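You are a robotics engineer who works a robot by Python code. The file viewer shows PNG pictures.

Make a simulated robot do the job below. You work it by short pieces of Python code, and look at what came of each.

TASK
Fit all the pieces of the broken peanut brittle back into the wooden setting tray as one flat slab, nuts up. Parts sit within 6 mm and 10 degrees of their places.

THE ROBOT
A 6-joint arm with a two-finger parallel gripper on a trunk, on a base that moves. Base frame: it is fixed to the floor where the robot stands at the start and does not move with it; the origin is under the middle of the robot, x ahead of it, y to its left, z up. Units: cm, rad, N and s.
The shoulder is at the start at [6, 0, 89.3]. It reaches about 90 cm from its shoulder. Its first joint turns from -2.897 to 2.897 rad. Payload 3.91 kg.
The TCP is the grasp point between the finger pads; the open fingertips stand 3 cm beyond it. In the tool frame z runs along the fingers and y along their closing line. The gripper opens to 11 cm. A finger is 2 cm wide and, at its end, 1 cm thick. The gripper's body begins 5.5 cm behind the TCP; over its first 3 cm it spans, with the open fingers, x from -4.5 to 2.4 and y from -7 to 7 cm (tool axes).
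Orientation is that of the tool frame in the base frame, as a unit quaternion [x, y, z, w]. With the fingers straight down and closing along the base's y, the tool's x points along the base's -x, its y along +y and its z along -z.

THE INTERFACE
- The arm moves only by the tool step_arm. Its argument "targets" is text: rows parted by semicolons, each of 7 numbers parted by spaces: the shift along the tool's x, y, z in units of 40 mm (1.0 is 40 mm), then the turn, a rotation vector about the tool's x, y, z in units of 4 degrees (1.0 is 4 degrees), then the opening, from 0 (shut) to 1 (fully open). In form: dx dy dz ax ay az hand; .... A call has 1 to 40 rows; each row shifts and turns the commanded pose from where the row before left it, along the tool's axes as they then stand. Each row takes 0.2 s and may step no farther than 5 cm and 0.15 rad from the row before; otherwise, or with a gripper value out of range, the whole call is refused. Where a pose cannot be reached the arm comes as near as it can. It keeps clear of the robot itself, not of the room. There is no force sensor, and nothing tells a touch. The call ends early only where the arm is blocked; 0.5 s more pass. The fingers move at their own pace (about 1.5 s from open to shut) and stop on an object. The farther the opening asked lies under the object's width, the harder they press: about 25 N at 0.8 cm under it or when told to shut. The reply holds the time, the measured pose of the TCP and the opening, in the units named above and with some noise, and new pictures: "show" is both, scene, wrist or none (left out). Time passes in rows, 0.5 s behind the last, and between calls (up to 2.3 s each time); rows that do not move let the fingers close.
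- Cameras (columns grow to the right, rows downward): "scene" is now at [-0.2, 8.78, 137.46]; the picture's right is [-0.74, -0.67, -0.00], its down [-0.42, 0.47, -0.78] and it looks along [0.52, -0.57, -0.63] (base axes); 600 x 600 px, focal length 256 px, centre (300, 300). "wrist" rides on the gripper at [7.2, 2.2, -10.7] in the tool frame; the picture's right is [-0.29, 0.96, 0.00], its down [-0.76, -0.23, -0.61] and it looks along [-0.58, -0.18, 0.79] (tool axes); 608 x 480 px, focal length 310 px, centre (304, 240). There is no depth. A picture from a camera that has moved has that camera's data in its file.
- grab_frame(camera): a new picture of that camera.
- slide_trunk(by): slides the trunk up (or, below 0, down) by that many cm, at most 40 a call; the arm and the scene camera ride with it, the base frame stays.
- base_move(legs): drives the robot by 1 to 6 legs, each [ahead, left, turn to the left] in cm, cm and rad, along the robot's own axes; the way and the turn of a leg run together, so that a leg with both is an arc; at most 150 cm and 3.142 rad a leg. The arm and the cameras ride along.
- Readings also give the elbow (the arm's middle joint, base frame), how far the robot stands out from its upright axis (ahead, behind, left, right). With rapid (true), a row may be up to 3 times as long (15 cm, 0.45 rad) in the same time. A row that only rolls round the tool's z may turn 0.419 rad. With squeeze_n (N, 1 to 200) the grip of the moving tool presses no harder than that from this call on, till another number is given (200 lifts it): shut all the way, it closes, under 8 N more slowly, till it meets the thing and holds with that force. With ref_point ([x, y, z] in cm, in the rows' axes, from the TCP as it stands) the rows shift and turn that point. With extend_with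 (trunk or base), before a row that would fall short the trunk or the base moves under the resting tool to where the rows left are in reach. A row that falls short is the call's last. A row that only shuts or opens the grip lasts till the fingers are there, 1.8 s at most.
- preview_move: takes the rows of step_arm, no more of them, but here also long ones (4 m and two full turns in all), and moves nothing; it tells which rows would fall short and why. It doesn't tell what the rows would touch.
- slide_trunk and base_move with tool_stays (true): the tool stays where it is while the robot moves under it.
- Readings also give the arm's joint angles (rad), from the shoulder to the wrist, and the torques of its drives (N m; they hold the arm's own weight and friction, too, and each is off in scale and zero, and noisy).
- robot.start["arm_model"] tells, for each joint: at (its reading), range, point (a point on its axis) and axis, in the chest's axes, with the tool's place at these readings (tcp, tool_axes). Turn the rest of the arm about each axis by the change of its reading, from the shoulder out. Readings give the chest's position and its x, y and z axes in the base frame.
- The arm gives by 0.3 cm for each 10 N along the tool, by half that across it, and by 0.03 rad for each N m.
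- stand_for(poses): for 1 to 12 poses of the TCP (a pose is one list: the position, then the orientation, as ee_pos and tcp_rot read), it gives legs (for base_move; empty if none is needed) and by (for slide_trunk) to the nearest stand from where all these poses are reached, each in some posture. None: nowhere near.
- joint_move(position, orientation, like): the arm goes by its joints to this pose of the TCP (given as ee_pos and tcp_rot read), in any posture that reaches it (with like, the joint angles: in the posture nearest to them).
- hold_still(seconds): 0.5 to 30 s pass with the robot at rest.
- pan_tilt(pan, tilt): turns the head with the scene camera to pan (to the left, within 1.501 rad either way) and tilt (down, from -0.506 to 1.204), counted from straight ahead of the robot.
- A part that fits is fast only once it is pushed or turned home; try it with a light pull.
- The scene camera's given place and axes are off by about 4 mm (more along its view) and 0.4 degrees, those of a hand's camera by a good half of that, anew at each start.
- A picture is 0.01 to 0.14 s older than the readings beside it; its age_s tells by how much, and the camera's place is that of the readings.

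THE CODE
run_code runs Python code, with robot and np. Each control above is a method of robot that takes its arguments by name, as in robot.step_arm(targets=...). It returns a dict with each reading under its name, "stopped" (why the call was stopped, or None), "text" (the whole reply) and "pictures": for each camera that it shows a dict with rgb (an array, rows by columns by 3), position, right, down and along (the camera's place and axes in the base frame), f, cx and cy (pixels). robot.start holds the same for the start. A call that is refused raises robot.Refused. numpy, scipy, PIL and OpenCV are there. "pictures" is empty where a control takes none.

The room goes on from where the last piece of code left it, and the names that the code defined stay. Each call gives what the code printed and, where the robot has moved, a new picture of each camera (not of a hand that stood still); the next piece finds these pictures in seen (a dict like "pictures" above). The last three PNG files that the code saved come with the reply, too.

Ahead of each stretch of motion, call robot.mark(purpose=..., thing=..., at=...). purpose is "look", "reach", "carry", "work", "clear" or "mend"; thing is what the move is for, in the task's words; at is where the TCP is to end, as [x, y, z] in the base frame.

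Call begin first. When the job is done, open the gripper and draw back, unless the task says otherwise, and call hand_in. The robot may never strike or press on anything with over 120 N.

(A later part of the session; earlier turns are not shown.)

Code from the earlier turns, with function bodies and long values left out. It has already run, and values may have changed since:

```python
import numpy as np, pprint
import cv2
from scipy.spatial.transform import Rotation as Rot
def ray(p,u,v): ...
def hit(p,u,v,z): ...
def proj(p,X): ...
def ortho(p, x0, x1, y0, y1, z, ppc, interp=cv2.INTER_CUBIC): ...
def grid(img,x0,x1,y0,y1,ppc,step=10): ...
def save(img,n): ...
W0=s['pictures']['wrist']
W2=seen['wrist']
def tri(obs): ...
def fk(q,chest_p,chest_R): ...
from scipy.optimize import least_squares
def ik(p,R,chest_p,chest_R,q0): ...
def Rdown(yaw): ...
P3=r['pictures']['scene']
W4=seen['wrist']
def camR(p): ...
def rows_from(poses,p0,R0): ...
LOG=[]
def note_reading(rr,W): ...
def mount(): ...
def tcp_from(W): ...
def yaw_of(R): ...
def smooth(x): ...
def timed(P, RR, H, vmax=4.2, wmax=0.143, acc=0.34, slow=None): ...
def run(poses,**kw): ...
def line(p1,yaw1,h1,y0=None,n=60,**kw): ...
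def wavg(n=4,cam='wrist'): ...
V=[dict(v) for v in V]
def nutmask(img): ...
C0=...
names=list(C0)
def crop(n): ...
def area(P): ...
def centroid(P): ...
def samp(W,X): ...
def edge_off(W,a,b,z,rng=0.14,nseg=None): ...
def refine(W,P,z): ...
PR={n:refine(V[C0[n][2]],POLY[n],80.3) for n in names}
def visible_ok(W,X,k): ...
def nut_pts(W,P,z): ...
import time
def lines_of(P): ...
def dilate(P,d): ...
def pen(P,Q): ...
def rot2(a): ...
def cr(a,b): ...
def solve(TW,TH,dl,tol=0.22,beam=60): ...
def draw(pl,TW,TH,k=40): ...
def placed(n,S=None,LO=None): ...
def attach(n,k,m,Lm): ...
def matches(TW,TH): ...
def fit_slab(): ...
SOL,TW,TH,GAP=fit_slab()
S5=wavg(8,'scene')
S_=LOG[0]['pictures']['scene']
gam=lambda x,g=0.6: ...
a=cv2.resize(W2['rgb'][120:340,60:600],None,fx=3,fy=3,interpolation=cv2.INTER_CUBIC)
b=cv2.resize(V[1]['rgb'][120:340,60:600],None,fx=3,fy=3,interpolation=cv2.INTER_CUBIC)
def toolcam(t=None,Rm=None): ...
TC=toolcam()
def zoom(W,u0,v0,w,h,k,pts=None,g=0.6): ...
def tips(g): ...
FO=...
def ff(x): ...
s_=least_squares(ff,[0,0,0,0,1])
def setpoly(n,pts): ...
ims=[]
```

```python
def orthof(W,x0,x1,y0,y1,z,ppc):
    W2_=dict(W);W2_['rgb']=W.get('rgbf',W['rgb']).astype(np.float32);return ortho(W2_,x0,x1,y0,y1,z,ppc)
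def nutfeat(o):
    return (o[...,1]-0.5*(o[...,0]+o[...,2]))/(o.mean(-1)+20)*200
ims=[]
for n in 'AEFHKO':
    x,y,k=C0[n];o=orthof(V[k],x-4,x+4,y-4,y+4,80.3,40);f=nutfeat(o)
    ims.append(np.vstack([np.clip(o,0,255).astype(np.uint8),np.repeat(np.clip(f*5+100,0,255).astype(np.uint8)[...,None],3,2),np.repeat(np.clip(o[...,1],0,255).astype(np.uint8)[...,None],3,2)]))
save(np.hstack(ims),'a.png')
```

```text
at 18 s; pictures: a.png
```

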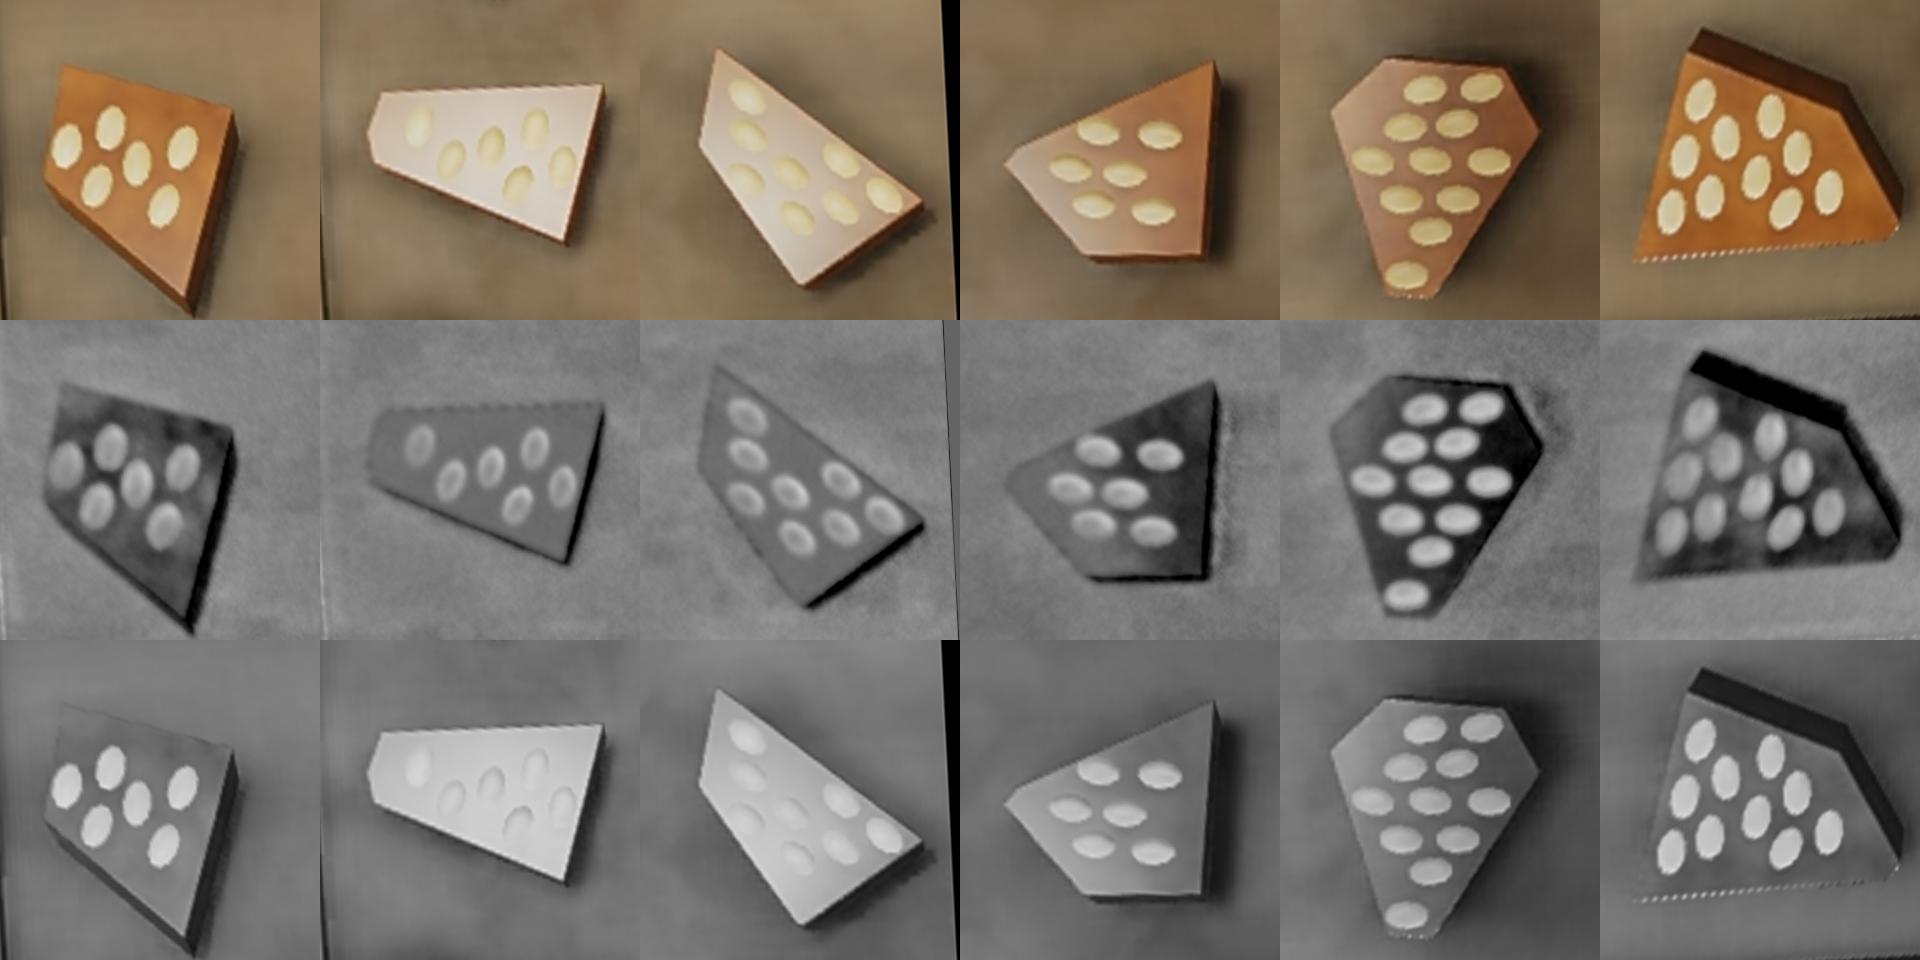

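```python
NC=dict(A=6,B=7,C=7,D=12,E=6,F=8,G=4,H=6,I=4,J=8,K=11,L=9,M=8,N=11,O=10,P=4,Q=4,R=8)
NA,NB=0.54,0.35
gu,gv=np.meshgrid(np.arange(-0.8,0.801,0.035),np.arange(-0.6,0.601,0.035));rho_out=np.sqrt((gu/(NA+0.13))**2+(gv/(NB+0.13))**2);rho=np.sqrt((gu/NA)**2+(gv/NB)**2)
m_in=rho<0.75;m_win=rho_out<1;m_ring=(np.sqrt((gu/(NA+0.08))**2+(gv/(NB+0.08))**2)>1)&(np.sqrt((gu/(NA+0.18))**2+(gv/(NB+0.18))**2)<1)
def nut_refine(W,xy,ang,z,it=5):
    xy=np.array(xy,float);Rm=rot2(ang);D=np.stack([gu,gv],-1)@Rm.T
    for _ in range(it):
        c=samp(W,np.concatenate([D+xy,np.full(gu.shape+(1,),z)],-1))
        F=np.stack([nutfeat(c)*2.5,c[...,1]],-1)
        ci=np.median(F[m_in],0);co=np.median(F[m_ring],0);d=ci-co
        d[0]=max(d[0],1); d[1]=d[1] if d[1]>30 else 0
        al=np.clip(((F-co)@d/(d@d)-0.25)*2,0,1)*m_win
        if al.sum()<5: return xy,0,0,ang
        sh=(al[...,None]*D).sum((0,1))/al.sum();xy=xy+sh*1.2
    iou=np.minimum(al,rho<1).sum()/np.maximum(al,rho<1).sum()
    Dd=D-sh;Cv=np.einsum('ij,ijk,ijl->kl',al,Dd,Dd)/al.sum();w,vv=np.linalg.eigh(Cv);a2=np.arctan2(vv[1,1],vv[0,1]);a2=ang+((a2-ang+np.pi/2)%np.pi-np.pi/2)
    return xy,iou,np.linalg.norm(d),a2
NUT0={}
for n in names:
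    x,y,k=C0[n];o=orthof(V[k],x-5,x+5,y-5,y+5,80.3,20);P=PR[n]
    f=nutfeat(o)*2.5+ (0 if n in 'EFG' else 0.6*o[...,1])
    m=np.zeros((200,200),np.uint8);cv2.fillPoly(m,[np.round(np.stack([(y+5-P[:,1])*20,(x+5-P[:,0])*20],1)).astype(np.int32)],1);m=cv2.erode(m,np.ones((7,7),np.uint8))
    best=np.full((200,200),-1e9);ba=np.zeros((200,200));rr,cc=np.mgrid[-15:16,-15:16]/20.
    for a in np.arange(0,np.pi,np.pi/12):
        u=-rr*np.cos(a)-cc*np.sin(a);v=rr*np.sin(a)-cc*np.cos(a)
        ins=(u/NA)**2+(v/NB)**2<1;rg=((u/(NA+.15))**2+(v/(NB+.15))**2<1)&~ins
        s2=cv2.filter2D(f.astype(np.float32),-1,(ins/ins.sum()-rg/rg.sum()).astype(np.float32));ba[s2>best]=a;best=np.maximum(best,s2)
    best[m==0]=-1e9;L=[]
    for i in range(NC[n]):
        r_,c_=np.unravel_index(best.argmax(),best.shape);a=ba[r_,c_];cv2.circle(best,(int(c_),int(r_)),14,-1e9,-1)
        xy=(x+5-(r_+.5)/20,y+5-(c_+.5)/20)
        for _ in range(2): xy,iou,ct,a=nut_refine(V[k],xy,a,80.3)
        L.append((*xy,a,iou))
    NUT0[n]=np.array(L);print(n,np.round(NUT0[n][:,3],2))
OBS=[];zs=[]
for n in names:
    for j,(x,y,a,_) in enumerate(NUT0[n]):
        ob=[]
        for k in range(5):
            X=np.array([(x+0.6*np.cos(t),y+0.6*np.sin(t),80.3) for t in np.arange(0,6.28,0.7)])
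            if not visible_ok(V[k],X,k): continue
            xy,iou,ct,_=nut_refine(V[k],(x,y),a,80.3)
            if iou>0.72: ob.append((k,*proj(V[k],[*xy,80.3])))
        OBS.append((n,j,ob))
        if len(ob)>1:
            X,res=tri([(V[k],u,v) for k,u,v in ob]);zs.append((n,X[0],X[1],X[2],np.abs(res).max()))
for n in names:
    z=[q[3] for q in zs if q[0]==n]
    if z: print(n,len(z),np.round(np.median(z),2),np.round(np.std(z),2),np.round(np.median([q[4] for q in zs if q[0]==n]),2))
```

```text
A [0.92 0.93 0.93 0.93 0.92 0.93]
B [0.9  0.91 0.91 0.9  0.9  0.89 0.91]
C [0.9  0.9  0.9  0.9  0.91 0.9  0.9 ]
D [0.89 0.9  0.9  0.9  0.88 0.89 0.89 0.9  0.9  0.88 0.89 0.9 ]
E [0.91 0.88 0.91 0.91 0.91 0.41]
F [0.92 0.89 0.91 0.9  0.9  0.88 0.87 0.87]
G [0.77 0.85 0.88 0.85]
H [0.9  0.85 0.89 0.86 0.76 0.76]
I [0.91 0.89 0.86 0.84]
J [0.93 0.9  0.9  0.9  0.89 0.9  0.9  0.87]
K [0.92 0.92 0.91 0.92 0.9  0.9  0.91 0.91 0.91 0.9  0.89]
L [0.91 0.89 0.9  0.91 0.9  0.91 0.91 0.9  0.87]
M [0.93 0.92 0.93 0.91 0.91 0.91 0.91 0.88]
N [0.9  0.91 0.91 0.9  0.9  0.9  0.88 0.88 0.87 0.89 0.88]
O [0.93 0.93 0.93 0.93 0.93 0.92 0.93 0.94 0.93 0.93]
P [0.93 0.93 0.92 0.92]
Q [0.9  0.87 0.84 0.9 ]
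R [0.91 0.92 0.91 0.91 0.89 0.91 0.89 0.9 ]
A 6 80.17 0.01 0.1
B 7 80.52 0.01 0.8
C 7 80.73 0.05 0.6
E 6 80.37 0.06 0.5
F 7 80.45 0.1 1.0
G 2 80.58 0.06 0.4
H 4 80.57 0.05 0.85
J 2 80.29 0.01 0.1
K 9 80.34 0.06 0.3
L 9 80.43 0.12 0.5
M 7 80.59 0.04 0.6
O 5 80.38 0.01 0.5
P 1 80.17 0.0 0.0
Q 4 80.62 0.02 0.1
at 18 s; pictures: none, as the robot has not moved
```

```python
MO=[(n,j,ob) for n,j,ob in OBS if len(ob)>1]
def camadj(W,d):
    R=Rot.from_rotvec(d[3:6]).as_matrix()@camR(W)
    o=dict(W);o.update(position=W['position']+d[:3],right=R[:,0],down=R[:,1],along=R[:,2]);return o
def undist(u,v,k1,fs=0):
    x=(u-304)/310.2;y=(v-240)/310.2;s_=(1+k1*(x*x+y*y))*(1+fs);return 304+310.2*x*s_,240+310.2*y*s_
def ba(sp,sr,usek):
    def f(x):
        cams=[camadj(V[k],x[6*k:6*k+6]) for k in range(5)];z=x[30];k1=x[31]*usek;r_=[]
        for n,j,ob in MO:
            X=np.array([hit(cams[k],*undist(u,v,k1),z)[:2] for k,u,v in ob]);r_.append((X-X.mean(0)).ravel()/0.012)
        d=x[:30].reshape(5,6)
        return np.r_[np.concatenate(r_),(d[:,:3]/sp).ravel(),(d[:,3:]/sr).ravel(),x[31]/0.1]
    s_=least_squares(f,np.r_[np.zeros(30),80.3,0],loss='soft_l1')
    print('sp',sp,'sr',sr,'k',usek,'rms cm',np.sqrt(np.mean(s_.fun[:-31]**2))*0.012,'z',s_.x[30],'k1',s_.x[31]);print(np.round(s_.x[:30].reshape(5,6),4));return s_.x
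x=ba(1e-4,1e-6,0);x=ba(1e-4,1e-6,1);x=ba(0.1,1e-6,0);x=ba(0.1,0.002,0);x=ba(0.1,0.002,1)
```

```text
sp 0.0001 sr 1e-06 k 0 rms cm 0.04119509105933113 z 80.43651398310172 k1 0.0
[[-0. -0. -0. -0.  0.  0.]
 [ 0.  0.  0.  0. -0. -0.]
 [ 0. -0. -0. -0. -0. -0.]
 [-0.  0.  0.  0.  0.  0.]
 [ 0. -0. -0. -0. -0. -0.]]
sp 0.0001 sr 1e-06 k 1 rms cm 0.039997813387187504 z 80.35921459707414 k1 -0.00797722591519785
[[-0. -0. -0. -0.  0.  0.]
 [ 0.  0.  0.  0. -0. -0.]
 [ 0. -0. -0. -0. -0. -0.]
 [-0.  0.  0.  0.  0.  0.]
 [ 0. -0. -0. -0. -0. -0.]]
sp 0.1 sr 1e-06 k 0 rms cm 0.01797556349315922 z 80.61811358700884 k1 0.0
[[-0.0082  0.0626  0.0223 -0.      0.     -0.    ]
 [ 0.0608  0.0751  0.0814 -0.      0.     -0.    ]
 [ 0.0051  0.0157 -0.0472  0.      0.     -0.    ]
 [-0.0391 -0.0431 -0.0072 -0.     -0.      0.    ]
 [-0.0126 -0.1955 -0.0373  0.     -0.      0.    ]]
sp 0.1 sr 0.002 k 0 rms cm 0.012337074301639746 z 80.47328587124885 k1 0.0
[[-1.915e-01  7.300e-03  2.850e-02 -1.200e-03 -1.000e-03 -4.900e-03]
 [ 9.120e-02  7.480e-02  1.052e-01 -1.500e-03  3.900e-03 -1.100e-03]
 [ 1.298e-01 -5.000e-03 -4.850e-02  8.000e-04  6.100e-03  1.200e-03]
 [ 1.860e-02  2.300e-03  1.410e-02  1.000e-04  4.400e-03  1.500e-03]
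 [-1.178e-01 -8.440e-02 -9.850e-02 -2.000e-04 -1.600e-03  6.000e-04]]
sp 0.1 sr 0.002 k 1 rms cm 0.012361401271441355 z 80.44985396696165 k1 -0.000932137368347362
[[-0.1918  0.0066  0.024  -0.0015 -0.0013 -0.0049]
 [ 0.092   0.0741  0.102  -0.0017  0.0036 -0.0011]
 [ 0.1354 -0.0028 -0.0476  0.0005  0.006   0.0012]
 [ 0.0172  0.0009  0.0168  0.      0.0041  0.0014]
 [-0.1183 -0.0837 -0.0937 -0.0002 -0.0019  0.0006]]
at 18 s; pictures: none, as the robot has not moved
```

```python
def cam_from(p,R,W,M=None):
    t,Rm=M or mount();Rc=R@Rm;o=dict(W);o.update(position=p+R@t,right=Rc[:,0],down=Rc[:,1],along=Rc[:,2]);return o
cmdp=[np.array([78.5,-84.5,96.5])]+[np.array([78.5+(-84.5-y)*0.06,y,95.5]) for y in (-75.3,-66,-56.8,-48)]
src={'given':V,
 'cmd':[cam_from(cmdp[k],Rdown(np.radians(110)),V[k]) for k in range(5)],
 'read':[cam_from(np.array(LOG[k]['ee_pos']),Rot.from_quat(LOG[k]['tcp_rot']).as_matrix(),V[k]) for k in range(5)],
 'fk':[cam_from(*fk(LOG[k]['joint angles'],np.array(LOG[k]['chest position']),np.array(LOG[k]['chest axes']).T),V[k]) for k in range(5)],
 'fk_fixed':[cam_from(*fk(LOG[k]['joint angles'],np.mean([l['chest position'] for l in LOG],0),np.mean([l['chest axes'] for l in LOG],0).T),V[k]) for k in range(5)]}
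for nm,cs in src.items():
    def f(x):
        cams=[camadj(c,np.r_[0,0,0,x[1:4]]) for c in cs];r_=[]
        for n,j,ob in MO:
            X=np.array([hit(cams[k],u,v,x[0])[:2] for k,u,v in ob]);r_.append((X-X.mean(0)).ravel())
        return np.r_[np.concatenate(r_),x[1:4]*3]
    s_=least_squares(f,[80.3,0,0,0]);print(nm,np.round(s_.x,4),np.sqrt(np.mean(s_.fun[:-3]**2)))
    print(np.round([np.r_[c['position']-g['position'],Rot.from_matrix(camR(c)@camR(g).T).as_rotvec()*100] for c,g in zip(cs,V)],2))
for l in LOG: print(l['joint angles'],l['chest position'],l['chest axes'],l['robot x, y, heading'],l['pictures']['scene']['position'],l['pictures']['scene']['along'],l['pictures']['wrist']['age_s'])
```

```text
given [ 8.0463e+01  1.3000e-03  4.5000e-03 -2.2000e-03] 0.03909718835672859
[[0. 0. 0. 0. 0. 0.]
 [0. 0. 0. 0. 0. 0.]
 [0. 0. 0. 0. 0. 0.]
 [0. 0. 0. 0. 0. 0.]
 [0. 0. 0. 0. 0. 0.]]
cmd [ 8.02965e+01 -9.80000e-03  3.30000e-03 -4.40000e-03] 0.06554821731479142
[[-0.15 -0.07  0.04  0.34 -0.3   0.27]
 [ 0.17 -0.15 -0.02  0.59 -0.27  0.37]
 [-0.07 -0.11 -0.13  0.54 -0.22  0.41]
 [-0.11 -0.03  0.    0.36 -0.29  0.44]
 [-0.09 -0.14  0.01  0.28 -0.23  0.33]]
read [8.04904e+01 3.10000e-03 8.40000e-03 2.30000e-03] 0.04013942674349827
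[[ 0.03 -0.08  0.02  0.01 -0.07 -0.09]
 [ 0.12  0.13 -0.    0.1   0.08  0.  ]
 [ 0.07  0.02 -0.01  0.21  0.01  0.04]
 [-0.06  0.11  0.01 -0.14  0.05  0.08]
 [ 0.01 -0.06 -0.06 -0.04 -0.   -0.03]]
fk [8.05473e+01 5.00000e-04 4.60000e-03 3.20000e-03] 0.03602158698732454
[[ 0.05  0.1   0.08 -0.   -0.11 -0.1 ]
 [ 0.1   0.14  0.04  0.13  0.21 -0.03]
 [ 0.01  0.16 -0.07  0.19  0.15 -0.14]
 [-0.03  0.12 -0.01 -0.06  0.03  0.1 ]
 [ 0.01  0.04 -0.1  -0.13  0.15 -0.05]]
fk_fixed [ 8.04537e+01 -3.00000e-04  5.50000e-03  2.90000e-03] 0.03207352438964991
[[ 0.05  0.1   0.08 -0.05 -0.11 -0.11]
 [ 0.1   0.12  0.03  0.11  0.21 -0.02]
 [ 0.02  0.12 -0.09  0.19  0.15 -0.14]
 [-0.03  0.16  0.01 -0.04  0.03  0.1 ]
 [ 0.01  0.06 -0.08 -0.09  0.15 -0.05]]
[0.531, 0.703, 0.0, 1.11, -0.003, 1.328, -2.388] [25.4, -60.53, 98.3] [[0.9983, 0.0583, -0.0008], [-0.0583, 0.9983, 0.0002], [0.0008, -0.0001, 1.0]] [25.13, -60.83, 0.055] [ 26.94 -45.65 145.87] [ 0.731   0.0045 -0.6823] 0.047
[0.368, 0.602, 0.0, 1.306, -0.005, 1.236, -2.224] [25.4, -60.51, 98.3] [[0.9983, 0.0582, -0.0008], [-0.0582, 0.9983, -0.0001], [0.0008, 0.0001, 1.0]] [25.13, -60.83, 0.055] [ 26.94 -45.61 145.86] [ 0.7311  0.0043 -0.6823] 0.037
[0.18, 0.543, 0.0, 1.398, -0.003, 1.203, -2.035] [25.39, -60.49, 98.3] [[0.9983, 0.0583, -0.0008], [-0.0583, 0.9983, -0.0002], [0.0007, 0.0003, 1.0]] [25.13, -60.83, 0.055] [ 26.93 -45.59 145.86] [ 0.7311  0.0042 -0.6823] 0.028
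[-0.019, 0.524, 0.0, 1.428, -0.003, 1.192, -1.838] [25.4, -60.58, 98.26] [[0.9983, 0.0583, -0.0007], [-0.0583, 0.9983, -0.0005], [0.0007, 0.0005, 1.0]] [25.13, -60.83, 0.055] [ 26.93 -45.56 145.86] [ 0.7311  0.004  -0.6823] 0.036
[-0.209, 0.55, 0.0, 1.391, -0.002, 1.204, -1.648] [25.4, -60.56, 98.26] [[0.9983, 0.0583, -0.0008], [-0.0583, 0.9983, -0.0007], [0.0007, 0.0007, 1.0]] [25.13, -60.83, 0.055] [ 26.93 -45.53 145.85] [ 0.7311  0.0039 -0.6823] 0.028
at 18 s; pictures: none, as the robot has not moved
```

```python
def avgcam(cs):
    R=Rot.from_matrix(np.array([camR(c) for c in cs])).mean().as_matrix();o=dict(cs[0]);o.update(position=np.mean([c['position'] for c in cs],0),right=R[:,0],down=R[:,1],along=R[:,2]);return o
src['avg']=[avgcam([src[s_][k] for s_ in ('given','read','fk_fixed')]) for k in range(5)]
for nm in ('given','avg'):
    cs=src[nm]
    for k in range(4):
        A=[];B=[]
        for n,j,ob in MO:
            d={o[0]:o[1:] for o in ob}
            if k in d and k+1 in d: A.append(hit(cs[k],*d[k],80.42)[:2]);B.append(hit(cs[k+1],*d[k+1],80.42)[:2])
        A=np.array(A);B=np.array(B);c=A.mean(0);X=np.c_[np.ones(len(A)),A[:,0]-c[0]]
        co=np.linalg.lstsq(X,B-A,rcond=None)[0]
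        print(nm,k,len(A),'shift',np.round(co[0],3),'d/dx',np.round(co[1],4),'res',np.round((B-A-X@co).std(0),3))
# are single frames steady?
fr=[robot.grab_frame(camera='wrist')['pictures']['wrist'] for i in range(4)]
for W in fr:
    W=dict(W);print(W['age_s'],np.round(np.mean([nut_refine(W,q[:2],q[2],80.3)[0]-q[:2] for q in NUT0['A']],0),4))
W=dict(LOG[-1]['pictures']['wrist']);print(np.round(np.mean([nut_refine(W,q[:2],q[2],80.3)[0]-q[:2] for q in NUT0['A']],0),4))
```

```text
given 0 26 shift [-0.068 -0.095] d/dx [-0.002  -0.0025] res [0.032 0.023]
given 1 24 shift [0.072 0.068] d/dx [ 0.006  -0.0023] res [0.028 0.019]
given 2 31 shift [ 0.043 -0.036] d/dx [-0.0017 -0.003 ] res [0.032 0.018]
given 3 12 shift [-0.007  0.085] d/dx [-0.0019 -0.0007] res [0.005 0.008]
avg 0 26 shift [-0.079 -0.014] d/dx [-0.0029 -0.0026] res [0.029 0.024]
avg 1 24 shift [0.039 0.024] d/dx [ 0.0045 -0.0023] res [0.028 0.014]
avg 2 31 shift [-0.018 -0.03 ] d/dx [-0.0009 -0.0019] res [0.032 0.019]
avg 3 12 shift [ 0.018 -0.013] d/dx [-0.0036 -0.002 ] res [0.005 0.008]
0.028 [-0.0001  0.0001]
0.028 [0.0002 0.0003]
0.028 [ 0.0002 -0.0001]
0.028 [ 0.0001 -0.0003]
[-0.0002  0.0001]
at 18 s; pictures: none, as the robot has not moved
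```

```python
ZT=80.38;HN=0.07
x,y,_=C0['H'];P=PR['H'];i=int(np.argmax(P[:,1]))
PR['H']=np.insert(P,i,[x+4-231/62,y+4-90/62],0)
if not (cr(np.roll(PR['H'],-1,0)-PR['H'],np.roll(PR['H'],-2,0)-np.roll(PR['H'],-1,0))>0).all(): print('order?')
PR['H']=refine(V[1],PR['H'],80.3)
x,y,_=C0['A'];P=PR['A'].copy();i=int(np.argmax(P[:,1]));P[i]=[x+4-277/62,y+4-(564-496)/62];PR['A']=P
print(lines_of(PR['H'])[3],lines_of(PR['A'])[3])
# re-project to true heights with averaged cameras
E1=NUT0['E'];print(E1)
VA=src['avg']
x,y,_=C0['E']
xy,iou,ct,a=nut_refine(V[4],(x+4-127/40,y+4-(420-320)/40),E1[0,2],80.3);print(xy,iou,ct);NUT0['E'][5]=(*xy,a,iou)
def rehit(k,XY,z): return np.array([hit(VA[k],*proj(V[k],[*q,80.3]),z)[:2] for q in XY])
PW={n:rehit(C0[n][2],PR[n],ZT) for n in names}
CEN={n:centroid(PW[n]) for n in names}
LOC={n:PW[n]-CEN[n] for n in names}
NUT={n:np.c_[rehit(C0[n][2],NUT0[n][:,:2],ZT+HN)-CEN[n],NUT0[n][:,2]] for n in names}
MM,WL=matches(TW,TH)
SOL,TW,TH,GAP=fit_slab();print(TW,TH,GAP)
# regularise: shared edges parallel with an even gap
def regularise():
    LN={n:[None]*len(LOC[n]) for n in names};PP={n:placed(n) for n in names}
    for n,k,m,j in MM:
        P,Q=PP[n],PP[m];a,b=P[k],P[(k+1)%len(P)];c,d=Q[j],Q[(j+1)%len(Q)]
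        t=(b-a+c-d);t/=np.linalg.norm(t);nn=np.array([t[1],-t[0]]);cc=((a+b)@nn+(c+d)@nn)/4
        LN[n][k]=(nn,cc-GAP/2);LN[m][j]=(-nn,-cc-GAP/2)
    for n,k,w in WL:
        nn,cc=[((0,-1),0),((1,0),TW),((0,1),TH),((-1,0),0)][w];LN[n][k]=(np.array(nn,float),cc-GAP/2)
    out={}
    for n in names:
        l=LN[n];P=np.array([np.linalg.solve(np.array([l[i-1][0],l[i][0]]),[l[i-1][1],l[i][1]]) for i in range(len(l))])
        out[n]=(P-SOL[n][1])@rot2(SOL[n][0]);print(n,np.round(np.linalg.norm(out[n]-LOC[n],axis=1),2),end='; ')
    return out
LOCM=LOC;LOC=regularise()
def strip_ext(P,s,hw=0.98):
    # P in grip axes (x lateral, y closing); clip to the pads' strip
    pts=[q for q in P if abs(q[0]-s)<=hw]
    for i in range(len(P)):
        a,b=P[i],P[(i+1)%len(P)]
        for e in (s-hw,s+hw):
            if (a[0]-e)*(b[0]-e)<0: pts.append(a+(b-a)*(e-a[0])/(b[0]-a[0]))
    return np.array(pts)
GR={}
for n in names:
    P=LOC[n];N,c,T,L=lines_of(P);GR[n]=[]
    for k in range(len(P)):
        if L[k]<0.9: continue
        ey=N[k];ex=np.array([ey[1],-ey[0]]);Q=np.c_[P@ex,P@ey];e0,e1=sorted([Q[k,0],Q[(k+1)%len(P),0]])
        for s in np.arange(-1.8,1.81,0.1):
            lo,hi=max(e0,s-.98),min(e1,s+.98)
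            if hi-lo<0.9: continue
            pts=strip_ext(Q,s);j=pts[:,1].argmin();xo,yo=pts[j]
            # opposite side
            par=pts[pts[:,1]<yo+0.05]
            if np.ptp(par[:,0])>0.8: kind='flat';mar=(min(hi,par[:,0].max())-max(lo,par[:,0].min()))/2;sl=0
            elif abs(xo-s)<0.97: kind='tip';mar=min(xo-lo,hi-xo);sl=0
            else:
                kind='wedge';jj=[i for i in range(len(P)) if N[i]@ey<0 and (Q[i,0]-xo)*(Q[(i+1)%len(P),0]-xo)<=0][0];sl=np.degrees(np.arccos(-N[jj]@ey))
                mar=min(s-.98-e0,e1-s-.98,min(abs(Q[jj,0]-xo),abs(Q[(jj+1)%len(P),0]-xo)))
                if sl>19: continue
            if mar<(0.2 if kind=='wedge' else 0.35): continue
            GR[n].append(dict(k=k,s=s,kind=kind,mar=mar,sl=sl,w=c[k]-yo,c=ex*s+ey*(c[k]+yo)/2,ey=ey,ex=ex))
    print();print(n,end=' ')
    for k in sorted({g['k'] for g in GR[n]}):
        for kind in ('flat','tip','wedge'):
            gs=[g for g in GR[n] if g['k']==k and g['kind']==kind]
            if gs: print('e%d %s s[%.1f,%.1f] w%.1f m%.2f sl%.0f'%(k,kind,gs[0]['s'],gs[-1]['s'],gs[0]['w'],max(g['mar'] for g in gs),gs[0]['sl']),end=' | ')
```

```text
[0.57610164 3.01634228 2.9151941  4.85029643 5.3041733 ] [4.59798103 4.91490739 4.42598777 2.92866666]
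[[ 81.34181004 -53.0721889   -0.14686631   0.91372505]
 [ 81.8369768  -51.29079289   2.92664178   0.88273877]
 [ 80.8803473  -51.93750023   2.66439998   0.90880181]
 [ 82.30510981 -52.37820839   2.89507513   0.9116916 ]
 [ 81.49580436 -50.28489123   2.76788293   0.91087177]
 [ 80.863244   -52.98237912   2.91749283   0.40719033]]
[ 82.38090621 -49.5038661 ] 0.8735294089540663 16.122904885193076
rms 0.022223762497967873 max 0.12360710676853129
21.670716353306577 15.705420894178753 0.17631314101780335
A [0.02 0.   0.01 0.03]; B [0.01 0.02 0.01 0.01 0.02]; C [0.   0.02 0.01 0.03]; D [0.01 0.01 0.01 0.03 0.   0.01]; E [0.02 0.07 0.02 0.01 0.02]; F [0.01 0.   0.   0.02]; G [0.1  0.01 0.02 0.02 0.02 0.06]; H [0.04 0.01 0.01 0.02 0.03]; I [0.   0.02 0.01 0.01]; J [0.02 0.02 0.01 0.02 0.01]; K [0.01 0.01 0.02 0.01 0.03 0.01]; L [0.   0.01 0.01 0.01 0.01]; M [0.01 0.01 0.01 0.  ]; N [0.01 0.02 0.02 0.02 0.03 0.01]; O [0.03 0.07 0.06 0.01 0.  ]; P [0.04 0.06 0.03 0.01]; Q [0.   0.01 0.01]; R [0.01 0.01 0.02 0.01]; 
A e0 tip s[-1.5,-0.3] w4.4 m0.95 sl0 | e1 wedge s[-0.7,1.6] w4.3 m1.39 sl5 | e3 tip s[1.2,1.8] w4.4 m0.38 sl0 | e3 wedge s[0.5,0.5] w4.3 m0.23 sl5 | 
B e0 tip s[-1.8,-0.7] w4.0 m0.94 sl0 | e0 wedge s[0.0,1.4] w3.9 m0.96 sl18 | e1 flat s[-1.0,1.7] w5.2 m0.91 sl0 | e1 wedge s[0.3,0.4] w5.2 m0.25 sl2 | e3 wedge s[-1.0,0.6] w3.6 m1.01 sl18 | e4 flat s[-1.7,1.0] w5.1 m0.94 sl0 | e4 wedge s[-0.5,-0.3] w5.1 m0.31 sl2 | 
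C e1 tip s[-1.0,0.2] w4.8 m0.97 sl0 | e2 tip s[0.2,1.4] w4.4 m0.96 sl0 | e3 wedge s[-0.5,-0.1] w4.8 m0.41 sl15 | 
D e0 flat s[-0.6,0.3] w5.7 m0.36 sl0 | e0 tip s[-1.0,-0.7] w5.7 m0.72 sl0 | e2 wedge s[-0.8,1.4] w4.8 m1.32 sl10 | e3 flat s[-0.4,0.6] w5.7 m0.42 sl0 | e4 tip s[-0.9,0.3] w6.6 m0.98 sl0 | e5 tip s[1.0,1.8] w4.8 m0.98 sl0 | e5 wedge s[-0.4,0.4] w4.6 m0.61 sl10 | 
E e1 tip s[-1.8,-1.4] w3.9 m0.50 sl0 | e2 tip s[-0.1,1.1] w5.4 m0.96 sl0 | e2 wedge s[-0.9,-0.8] w5.4 m0.30 sl5 | e3 tip s[1.1,1.8] w3.8 m0.97 sl0 | 
F e0 wedge s[-1.2,0.7] w3.7 m1.17 sl17 | e1 tip s[-0.8,0.3] w6.1 m0.95 sl0 | e2 tip s[1.2,1.8] w3.6 m0.97 sl0 | e2 wedge s[-1.8,0.6] w2.7 m1.63 sl17 | 
G e2 tip s[0.1,1.2] w4.3 m0.57 sl0 | e3 tip s[-0.7,0.5] w3.4 m0.97 sl0 | e3 wedge s[1.1,1.2] w3.4 m0.22 sl11 | 
H e1 tip s[0.1,1.3] w5.6 m0.95 sl0 | e3 tip s[-0.5,0.6] w5.0 m0.95 sl0 | e4 tip s[0.2,1.4] w4.3 m0.98 sl0 | 
I e0 tip s[-1.5,-0.5] w6.2 m0.47 sl0 | e1 tip s[-1.5,-0.3] w3.6 m0.95 sl0 | e2 tip s[-1.2,0.0] w5.3 m0.95 sl0 | 
J e0 wedge s[-0.8,1.5] w3.8 m1.32 sl16 | e1 flat s[-1.0,1.6] w5.0 m0.98 sl0 | e3 tip s[1.2,1.8] w3.8 m0.79 sl0 | e3 wedge s[-1.1,0.5] w3.3 m1.00 sl16 | e4 flat s[-1.7,0.9] w5.0 m0.98 sl0 | 
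K e0 tip s[-0.7,0.5] w4.8 m0.97 sl0 | e1 flat s[-0.3,0.8] w5.9 m0.55 sl0 | e2 tip s[-0.3,0.9] w4.7 m0.95 sl0 | e4 flat s[-0.9,0.5] w5.9 m0.55 sl0 | e4 tip s[-1.3,-1.0] w5.9 m0.59 sl0 | 
L e0 tip s[-1.7,-0.5] w5.5 m0.60 sl0 | e2 tip s[-0.4,0.7] w6.3 m0.48 sl0 | e2 wedge s[-1.1,-1.0] w6.3 m0.23 sl5 | e3 tip s[-0.8,0.4] w4.3 m0.98 sl0 | 
M e0 tip s[0.4,1.6] w4.3 m0.97 sl0 | e0 wedge s[-1.3,-0.2] w3.9 m0.75 sl18 | e2 wedge s[-0.5,0.7] w4.5 m0.87 sl18 | e3 tip s[-1.0,0.2] w5.2 m0.96 sl0 | 
N e0 tip s[1.2,1.8] w4.5 m0.94 sl0 | e0 wedge s[-0.5,0.5] w4.4 m0.71 sl3 | e1 tip s[-1.6,-0.5] w5.3 m0.95 sl0 | e4 wedge s[-0.7,0.5] w4.5 m0.81 sl3 | e5 wedge s[-1.8,0.4] w4.9 m1.35 sl13 | 
O e0 tip s[1.0,1.8] w5.0 m0.94 sl0 | e2 tip s[-0.2,1.0] w6.2 m0.67 sl0 | e3 tip s[-1.8,-1.5] w5.3 m0.72 sl0 | e4 tip s[-1.0,0.2] w6.3 m0.96 sl0 | 
P e0 wedge s[-1.1,1.2] w3.0 m1.38 sl7 | e1 flat s[-1.5,1.2] w5.1 m0.98 sl0 | e2 wedge s[-1.4,1.2] w2.7 m1.53 sl7 | e3 flat s[-1.1,1.4] w5.1 m0.98 sl0 | 
Q e0 tip s[-0.5,0.7] w4.2 m0.95 sl0 | e1 tip s[-0.8,0.3] w4.3 m0.95 sl0 | e2 tip s[-0.5,0.7] w4.5 m0.97 sl0 | 
R e0 wedge s[-0.3,0.2] w4.2 m0.47 sl6 | e1 tip s[-0.9,0.2] w5.6 m0.95 sl0 | e2 tip s[0.7,1.8] w4.2 m0.93 sl0 | e2 wedge s[-1.7,0.0] w3.9 m1.09 sl6 | e3 tip s[0.1,1.3] w5.8 m0.96 sl0 |
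at 18 s; pictures: none, as the robot has not moved
```

```python
import random,math
def fing(g,inner,outer,hw=1.15):
    out=[]
    for sg in (1,-1):
        P=np.array([g['c']+g['ex']*a+g['ey']*sg*(g['w']/2+b) for a,b in ((-hw,inner),(hw,inner),(hw,outer),(-hw,outer))])
        out.append(P if area(P)>0 else P[::-1])
    return out
PL={n:placed(n) for n in names}
TRAY0=dict(c=np.array([72.6,-24.8]),a=np.radians(-111.6))
def wall_x(y): return 99.2+0.065*(-40-y)
def q1_at(p): return 0.058-np.arctan2(p[1]+60.2,p[0]-31.4)
def yaw_opts(n,g,ta):
    pk=CEN[n]+g['c'];dl=ta+SOL[n][0];pl=TRAY0['c']+rot2(ta)@(SOL[n][1]+rot2(SOL[n][0])@g['c']-[TW/2,TH/2]);out=[]
    y0=np.arctan2(g['ey'][1],g['ey'][0])-np.pi/2
    for m in range(-3,4):
        yp=y0+m*np.pi
        if abs(0.058-q1_at(pk)-yp)>2.8: continue
        pts=[(rot2(yp)@np.array([-a,b]),r_) for a,b,r_ in ((7.2,2.2,2.8),(2.4,6.6,0),(2.4,-6.6,0),(-2.4,6.6,0),(-2.4,-6.6,0),(-4.5,2.5,0),(-4.5,-2.5,0))]
        clr=min(wall_x((pk+q)[1])-(pk+q)[0]-r_ for q,r_ in pts)
        if clr<1.0: continue
        for j in range(-2,3):
            yl=yp+dl+2*np.pi*j
            if abs(0.058-q1_at(pl)-yl)<2.8: out.append((yp,yl,clr))
    return out
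for n in names:
    for g in GR[n]:
        a,t=SOL[n];F=[f@rot2(a).T+t for f in fing(g,0,1.45)]
        g['blk']={m for m in names if m!=n and any(pen(f,PL[m])>0 for f in F)}
        if any(f.min()<0 or f[:,0].max()>TW or f[:,1].max()>TH for f in F): g['blk'].add('#')
        F=[f+CEN[n] for f in fing(g,0,2.05,1.35)]
        g['pblk']={m for m in names if m!=n and any(pen(f,PW[m])>0 for f in F)}
        g['q']={'flat':0,'tip':0.1,'wedge':0.15+g['sl']*0.035}[g['kind']]+0.9*max(0,0.85-g['mar'])+0.22*abs(g['s'])**2
        g['ok']=[len(yaw_opts(n,g,TRAY0['a']+f*np.pi))>0 for f in (0,1)]
CG={}
for n in names:
    d={}
    for g in GR[n]:
        if not all(g['ok']): continue
        key=(frozenset(g['blk']) if '#' not in g['blk'] else frozenset('#'),frozenset(g['pblk']),g['k'])
        if key not in d or d[key]['q']>g['q']: d[key]=g
    CG[n]=sorted(d.values(),key=lambda g:g['q'])
    print(n,[(g['k'],g['kind'],round(g['s'],1),round(g['q'],2),''.join(sorted(g['blk'])),''.join(g['pblk'])) for g in CG[n][:7]])
```

```text
A [(0, 'tip', np.float64(-0.8), np.float64(0.24), '#L', ''), (1, 'wedge', np.float64(0.0), np.float64(0.32), '#H', ''), (3, 'tip', np.float64(1.2), np.float64(0.84), '#H', '')]
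B [(1, 'flat', np.float64(-0.1), np.float64(0.0), '#JKR', ''), (4, 'flat', np.float64(0.1), np.float64(0.0), '#JK', ''), (0, 'tip', np.float64(-1.1), np.float64(0.38), '#KR', ''), (3, 'wedge', np.float64(0.4), np.float64(1.23), '#R', '')]
C [(1, 'tip', np.float64(-0.3), np.float64(0.12), '#EN', ''), (2, 'tip', np.float64(0.7), np.float64(0.21), 'ENO', ''), (3, 'wedge', np.float64(-0.3), np.float64(1.08), '#N', '')]
D [(0, 'tip', np.float64(-0.7), np.float64(0.32), '#FIKR', ''), (3, 'flat', np.float64(0.0), np.float64(0.39), 'FIKR', ''), (3, 'flat', np.float64(-0.3), np.float64(0.41), 'FIKNR', ''), (0, 'flat', np.float64(0.0), np.float64(0.44), 'FIKR', ''), (3, 'flat', np.float64(0.6), np.float64(0.47), '#FIKR', ''), (2, 'wedge', np.float64(0.0), np.float64(0.49), 'IR', ''), (5, 'tip', np.float64(1.4), np.float64(0.59), 'IKR', '')]
E [(2, 'tip', np.float64(0.4), np.float64(0.14), '#JK', ''), (3, 'tip', np.float64(1.6), np.float64(0.66), '#CP', ''), (1, 'tip', np.float64(-1.5), np.float64(0.94), '#CP', '')]
F [(1, 'tip', np.float64(-0.2), np.float64(0.11), '#DM', ''), (2, 'tip', np.float64(1.6), np.float64(0.74), '#GIMQ', ''), (0, 'wedge', np.float64(0.0), np.float64(0.76), '#I', '')]
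G [(3, 'tip', np.float64(0.0), np.float64(0.1), 'HILQ', ''), (3, 'tip', np.float64(-0.2), np.float64(0.11), 'HIL', ''), (2, 'tip', np.float64(0.3), np.float64(0.38), 'DHINQ', ''), (2, 'tip', np.float64(0.9), np.float64(0.53), 'HINQ', ''), (2, 'tip', np.float64(1.0), np.float64(0.58), 'HILNQ', ''), (3, 'wedge', np.float64(1.1), np.float64(1.37), 'HIQ', '')]
H [(3, 'tip', np.float64(0.0), np.float64(0.1), '#GL', ''), (1, 'tip', np.float64(0.6), np.float64(0.18), '#LMQ', ''), (4, 'tip', np.float64(0.7), np.float64(0.21), '#AQ', '')]
I [(2, 'tip', np.float64(-0.5), np.float64(0.15), 'FGNO', ''), (2, 'tip', np.float64(-0.6), np.float64(0.18), 'DFGNO', ''), (1, 'tip', np.float64(-0.8), np.float64(0.24), 'DFGQ', ''), (1, 'tip', np.float64(-0.6), np.float64(0.31), 'DFG', ''), (2, 'tip', np.float64(-0.1), np.float64(0.41), 'FGLNO', ''), (0, 'tip', np.float64(-0.5), np.float64(0.5), 'DFMNQ', ''), (0, 'tip', np.float64(-0.7), np.float64(0.55), 'DFGMNQ', '')]
J [(1, 'flat', np.float64(0.0), np.float64(0.0), 'BKP', ''), (4, 'flat', np.float64(0.0), np.float64(0.0), 'BKP', ''), (4, 'flat', np.float64(-0.2), np.float64(0.01), 'BP', ''), (1, 'flat', np.float64(0.2), np.float64(0.01), 'BP', ''), (4, 'flat', np.float64(-0.5), np.float64(0.05), '#BP', ''), (1, 'flat', np.float64(0.6), np.float64(0.08), '#BP', ''), (1, 'flat', np.float64(-0.4), np.float64(0.15), 'BEKP', '')]
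K [(0, 'tip', np.float64(0.0), np.float64(0.1), 'DJN', ''), (2, 'tip', np.float64(0.2), np.float64(0.11), 'BJN', ''), (1, 'flat', np.float64(0.0), np.float64(0.27), 'CEJNR', ''), (4, 'flat', np.float64(0.0), np.float64(0.27), 'CEJR', ''), (4, 'flat', np.float64(0.1), np.float64(0.28), 'CEJNR', ''), (1, 'flat', np.float64(-0.2), np.float64(0.29), 'CENR', ''), (1, 'flat', np.float64(0.3), np.float64(0.29), 'BCEJR', '')]
L [(3, 'tip', np.float64(-0.1), np.float64(0.1), 'AHO', ''), (2, 'tip', np.float64(0.0), np.float64(0.44), '#AGH', ''), (0, 'tip', np.float64(-0.8), np.float64(0.47), 'AGHNO', 'M'), (0, 'tip', np.float64(-0.7), np.float64(0.47), 'AGNO', 'M'), (0, 'tip', np.float64(-0.9), np.float64(0.5), 'AGHNO', ''), (0, 'tip', np.float64(-1.7), np.float64(1.14), 'AGHINO', '')]
M [(3, 'tip', np.float64(-0.3), np.float64(0.12), '#Q', ''), (0, 'tip', np.float64(0.9), np.float64(0.28), '#FGIQ', ''), (2, 'wedge', np.float64(0.1), np.float64(0.78), '#F', '')]
N [(4, 'wedge', np.float64(-0.1), np.float64(0.3), 'CD', ''), (1, 'tip', np.float64(-0.9), np.float64(0.31), 'DKO', ''), (1, 'tip', np.float64(-1.1), np.float64(0.37), 'DKLO', ''), (0, 'wedge', np.float64(0.0), np.float64(0.39), 'CD', ''), (1, 'tip', np.float64(-1.3), np.float64(0.56), 'DGKLO', ''), (5, 'wedge', np.float64(-0.3), np.float64(0.63), 'KO', ''), (0, 'tip', np.float64(1.6), np.float64(0.69), 'CDK', '')]
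O [(4, 'tip', np.float64(-0.3), np.float64(0.12), '#GN', ''), (2, 'tip', np.float64(0.1), np.float64(0.26), '#CLN', ''), (0, 'tip', np.float64(1.4), np.float64(0.56), '#CL', ''), (3, 'tip', np.float64(-1.8), np.float64(0.93), '#CL', '')]
P [(1, 'flat', np.float64(0.0), np.float64(0.0), '#J', ''), (3, 'flat', np.float64(0.0), np.float64(0.0), '#J', ''), (0, 'wedge', np.float64(0.0), np.float64(0.4), '#E', ''), (2, 'wedge', np.float64(0.0), np.float64(0.4), '#E', '')]
Q [(0, 'tip', np.float64(0.0), np.float64(0.1), 'FHIM', ''), (2, 'tip', np.float64(0.0), np.float64(0.1), '#GHIM', ''), (1, 'tip', np.float64(-0.1), np.float64(0.11), 'GHLM', '')]
R [(1, 'tip', np.float64(-0.3), np.float64(0.12), '#BD', ''), (3, 'tip', np.float64(0.6), np.float64(0.18), '#BD', ''), (2, 'tip', np.float64(1.1), np.float64(0.39), '#DK', ''), (0, 'wedge', np.float64(0.0), np.float64(0.71), '#K', '')]
at 18 s; pictures: none, as the robot has not moved
```

```python
save(zoom(V[4],250,190,150,110,9,g=0.7),'a.png')
a=zoom(P3,175,290,135,100,9,g=0.7);save(a,'b.png')
```

```text
at 18 s; pictures: a.png, b.png
```

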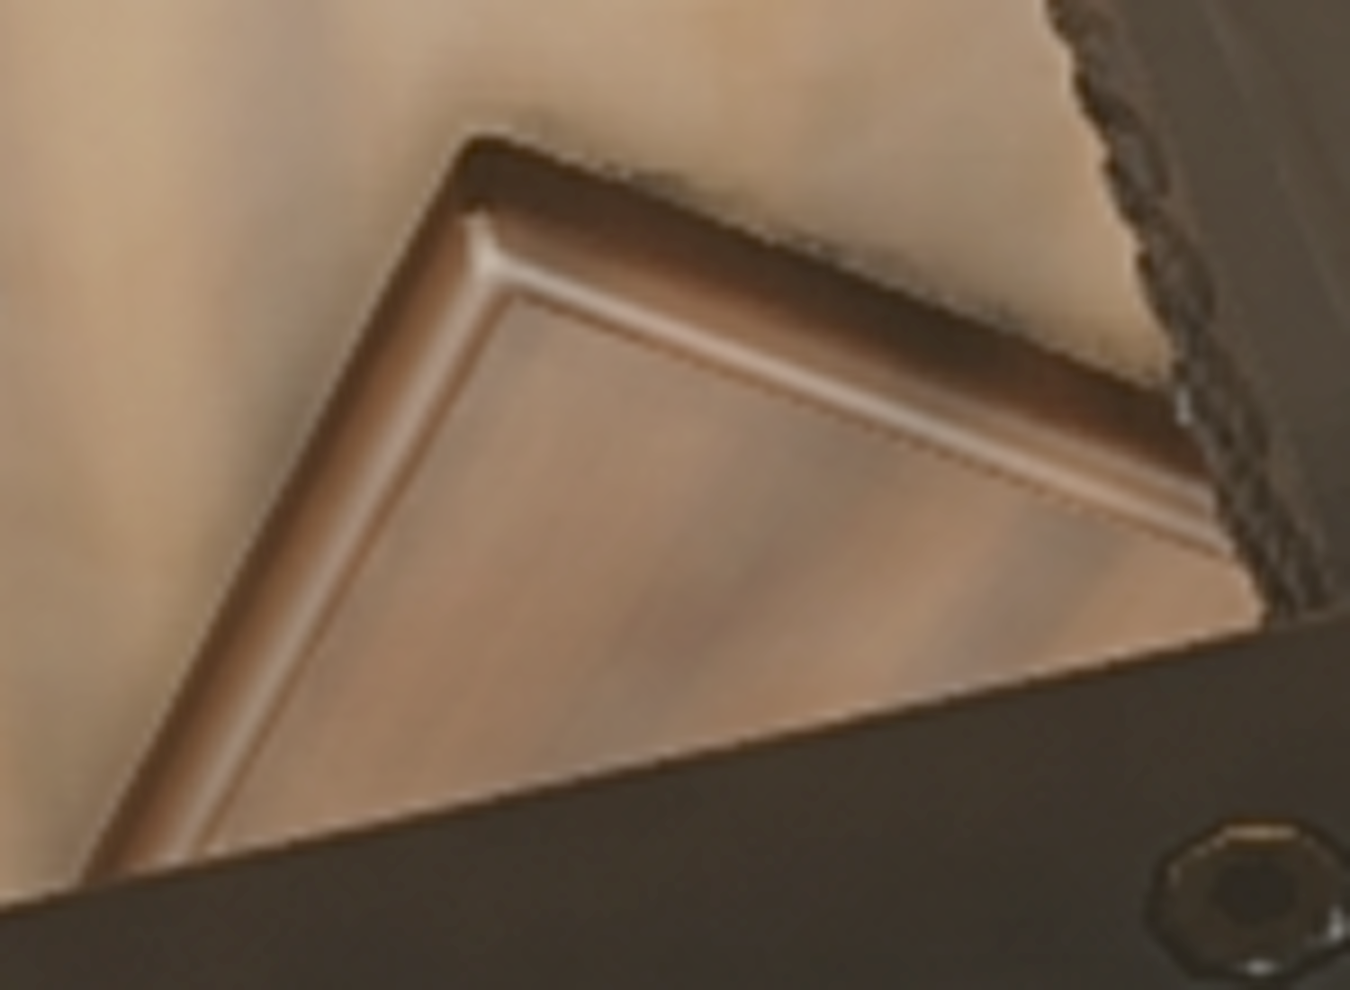

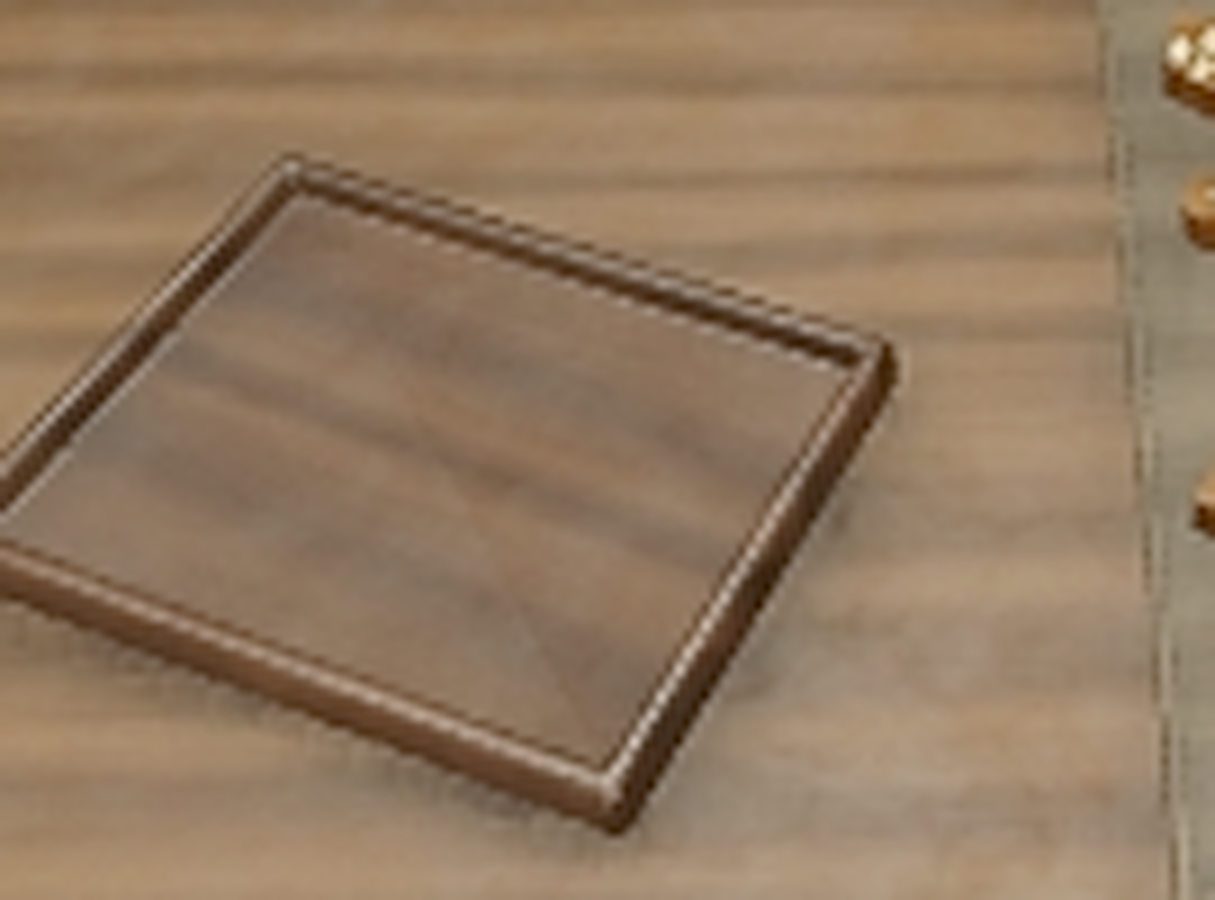

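```python
def plan_cost(order,fl,yaw_start,rim_blocks=True,done=(),ret=False):
    ta=TRAY0['a']+fl*np.pi;states=[(0,yaw_start,[])];pl=set(done);rest=set(order)
    for n in order:
        rest.discard(n);nx=[]
        for g,opts in OPT[fl][n]:
            if g['pblk']&rest: continue
            drop=bool(g['blk']&pl) or (rim_blocks and '#' in g['blk'])
            base=g['q']+0.55*drop
            for yp,yl,clr in opts:
                c,ys,h=min(((s_[0]+0.2*max(0,abs(yp-s_[1])-1.2)+0.04*abs(yp-s_[1]),s_[1],s_[2]) for s_ in states),key=lambda x:x[0])
                nx.append((c+base+0.2*max(0,abs(yl-yp)-1.5)+0.04*abs(yl-yp)+(0.15 if clr<1.5 else 0),yl,h+[(n,g,yp,yl,drop,clr)] if ret else h))
        states=sorted(nx,key=lambda x:x[0])[:6]
        # enclosure: a piece that is hemmed in all round is harder
        nb=NBR[n];fr=sum(L for m,L in nb if m=='#' or m in pl)/sum(L for m,L in nb)
        e=0.5*max(0,fr-0.55)**2/0.2
        states=[(a+e,b,c) for a,b,c in states]
        pl.add(n)
    return states[0] if ret else states[0][0]
NBR={n:[] for n in names}
for n,k,m,j in MM: L=lines_of(LOC[n])[3][k];NBR[n].append((m,L));NBR[m].append((n,L))
for n,k,w in WL: NBR[n].append(('#',lines_of(LOC[n])[3][k]))
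OPT=[{n:[(g,yaw_opts(n,g,TRAY0['a']+fl*np.pi)) for g in CG[n] if g['q']<0.65] for n in names} for fl in (0,1)]
def anneal(fl,first,yaw_start,iters=5000,rim_blocks=True,done=(),seed=0,init=None):
    rnd=random.Random(seed);o=init[:] if init else [n for n in names if n not in first and n not in done]
    if not init: rnd.shuffle(o)
    c=plan_cost(first+o,fl,yaw_start,rim_blocks,done);best=(c,o[:])
    for it in range(iters):
        T=0.15*(1-it/iters)+0.003;o2=o[:];x=o2.pop(rnd.randrange(len(o2)));o2.insert(rnd.randrange(len(o2)+1),x)
        c2=plan_cost(first+o2,fl,yaw_start,rim_blocks,done)
        if c2<c or rnd.random()<math.exp((c-c2)/T):
            o,c=o2,c2
            if c<best[0]:best=(c,o[:])
    return best
t0=time.time()
for fl in (0,1):
    c,o=anneal(fl,['J'],np.radians(110),3000)
    print(fl,round(c,2),o,time.time()-t0)
    for n,g,yp,yl,drop,clr in plan_cost(['J']+o,fl,np.radians(110),ret=True)[2]: print('  ',n,g['k'],g['kind'],round(g['s'],1),round(g['w'],1),round(np.degrees(yp)),round(np.degrees(yl)),drop,round(clr,1))
```

```text
0 13.35 ['Q', 'K', 'N', 'G', 'D', 'P', 'I', 'E', 'L', 'H', 'F', 'M', 'A', 'R', 'B', 'C', 'O'] 2.321847915649414
   J 4 flat 0.0 5.0 149 67 False 22.8
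   Q 0 tip 0.0 4.2 54 97 False 29.4
   K 1 flat -0.2 5.9 86 63 False 20.7
   N 4 wedge -0.1 4.5 55 51 False 20.5
   G 3 tip -0.2 3.4 21 109 False 12.0
   D 2 wedge 0.0 4.7 136 -46 False 1.8
   P 1 flat 0.0 5.1 -28 67 True 30.2
   I 2 tip -0.5 5.3 30 51 True 12.5
   E 2 tip 0.4 5.4 -14 -112 True 13.3
   L 3 tip -0.1 4.3 -134 -4 False 17.9
   H 3 tip 0.0 5.0 -4 -22 True 13.0
   F 1 tip -0.2 6.1 -55 -40 True 10.4
   M 3 tip -0.3 5.2 -62 40 True 20.9
   A 0 tip -0.8 4.4 50 -48 True 4.4
   R 1 tip -0.3 5.6 -38 -46 True 29.8
   B 1 flat -0.1 5.2 -34 -113 True 1.6
   C 2 tip 0.7 4.4 -106 -6 True 1.6
   O 4 tip -0.3 6.3 -14 68 True 32.7
1 15.79 ['C', 'G', 'P', 'N', 'L', 'D', 'O', 'B', 'Q', 'E', 'A', 'I', 'R', 'M', 'K', 'F', 'H'] 4.9171552658081055
   J 1 flat 0.0 5.0 -31 67 False 24.5
   C 2 tip 0.7 4.4 74 -6 False 1.9
   G 3 tip 0.0 3.4 21 -71 False 12.2
   P 1 flat 0.0 5.1 -28 -113 True 30.2
   N 1 tip -0.9 5.3 -64 111 False 19.8
   L 3 tip -0.1 4.3 46 -4 False 21.4
   D 3 flat 0.0 5.7 8 6 False 3.7
   O 4 tip -0.3 6.3 -14 -112 True 32.7
   B 1 flat -0.1 5.2 -34 67 True 1.6
   Q 0 tip 0.0 4.2 54 -83 False 29.4
   E 2 tip 0.4 5.4 -14 68 True 13.3
   A 0 tip -0.8 4.4 50 132 True 4.4
   I 1 tip -0.8 3.6 88 -71 True 10.5
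   R 1 tip -0.3 5.6 -38 134 True 29.8
   M 3 tip -0.3 5.2 118 40 True 20.9
   K 0 tip 0.0 4.8 18 174 True 22.0
   F 1 tip -0.2 6.1 125 -40 True 10.4
   H 3 tip 0.0 5.0 -4 158 True 13.0
at 18 s; pictures: none, as the robot has not moved
```

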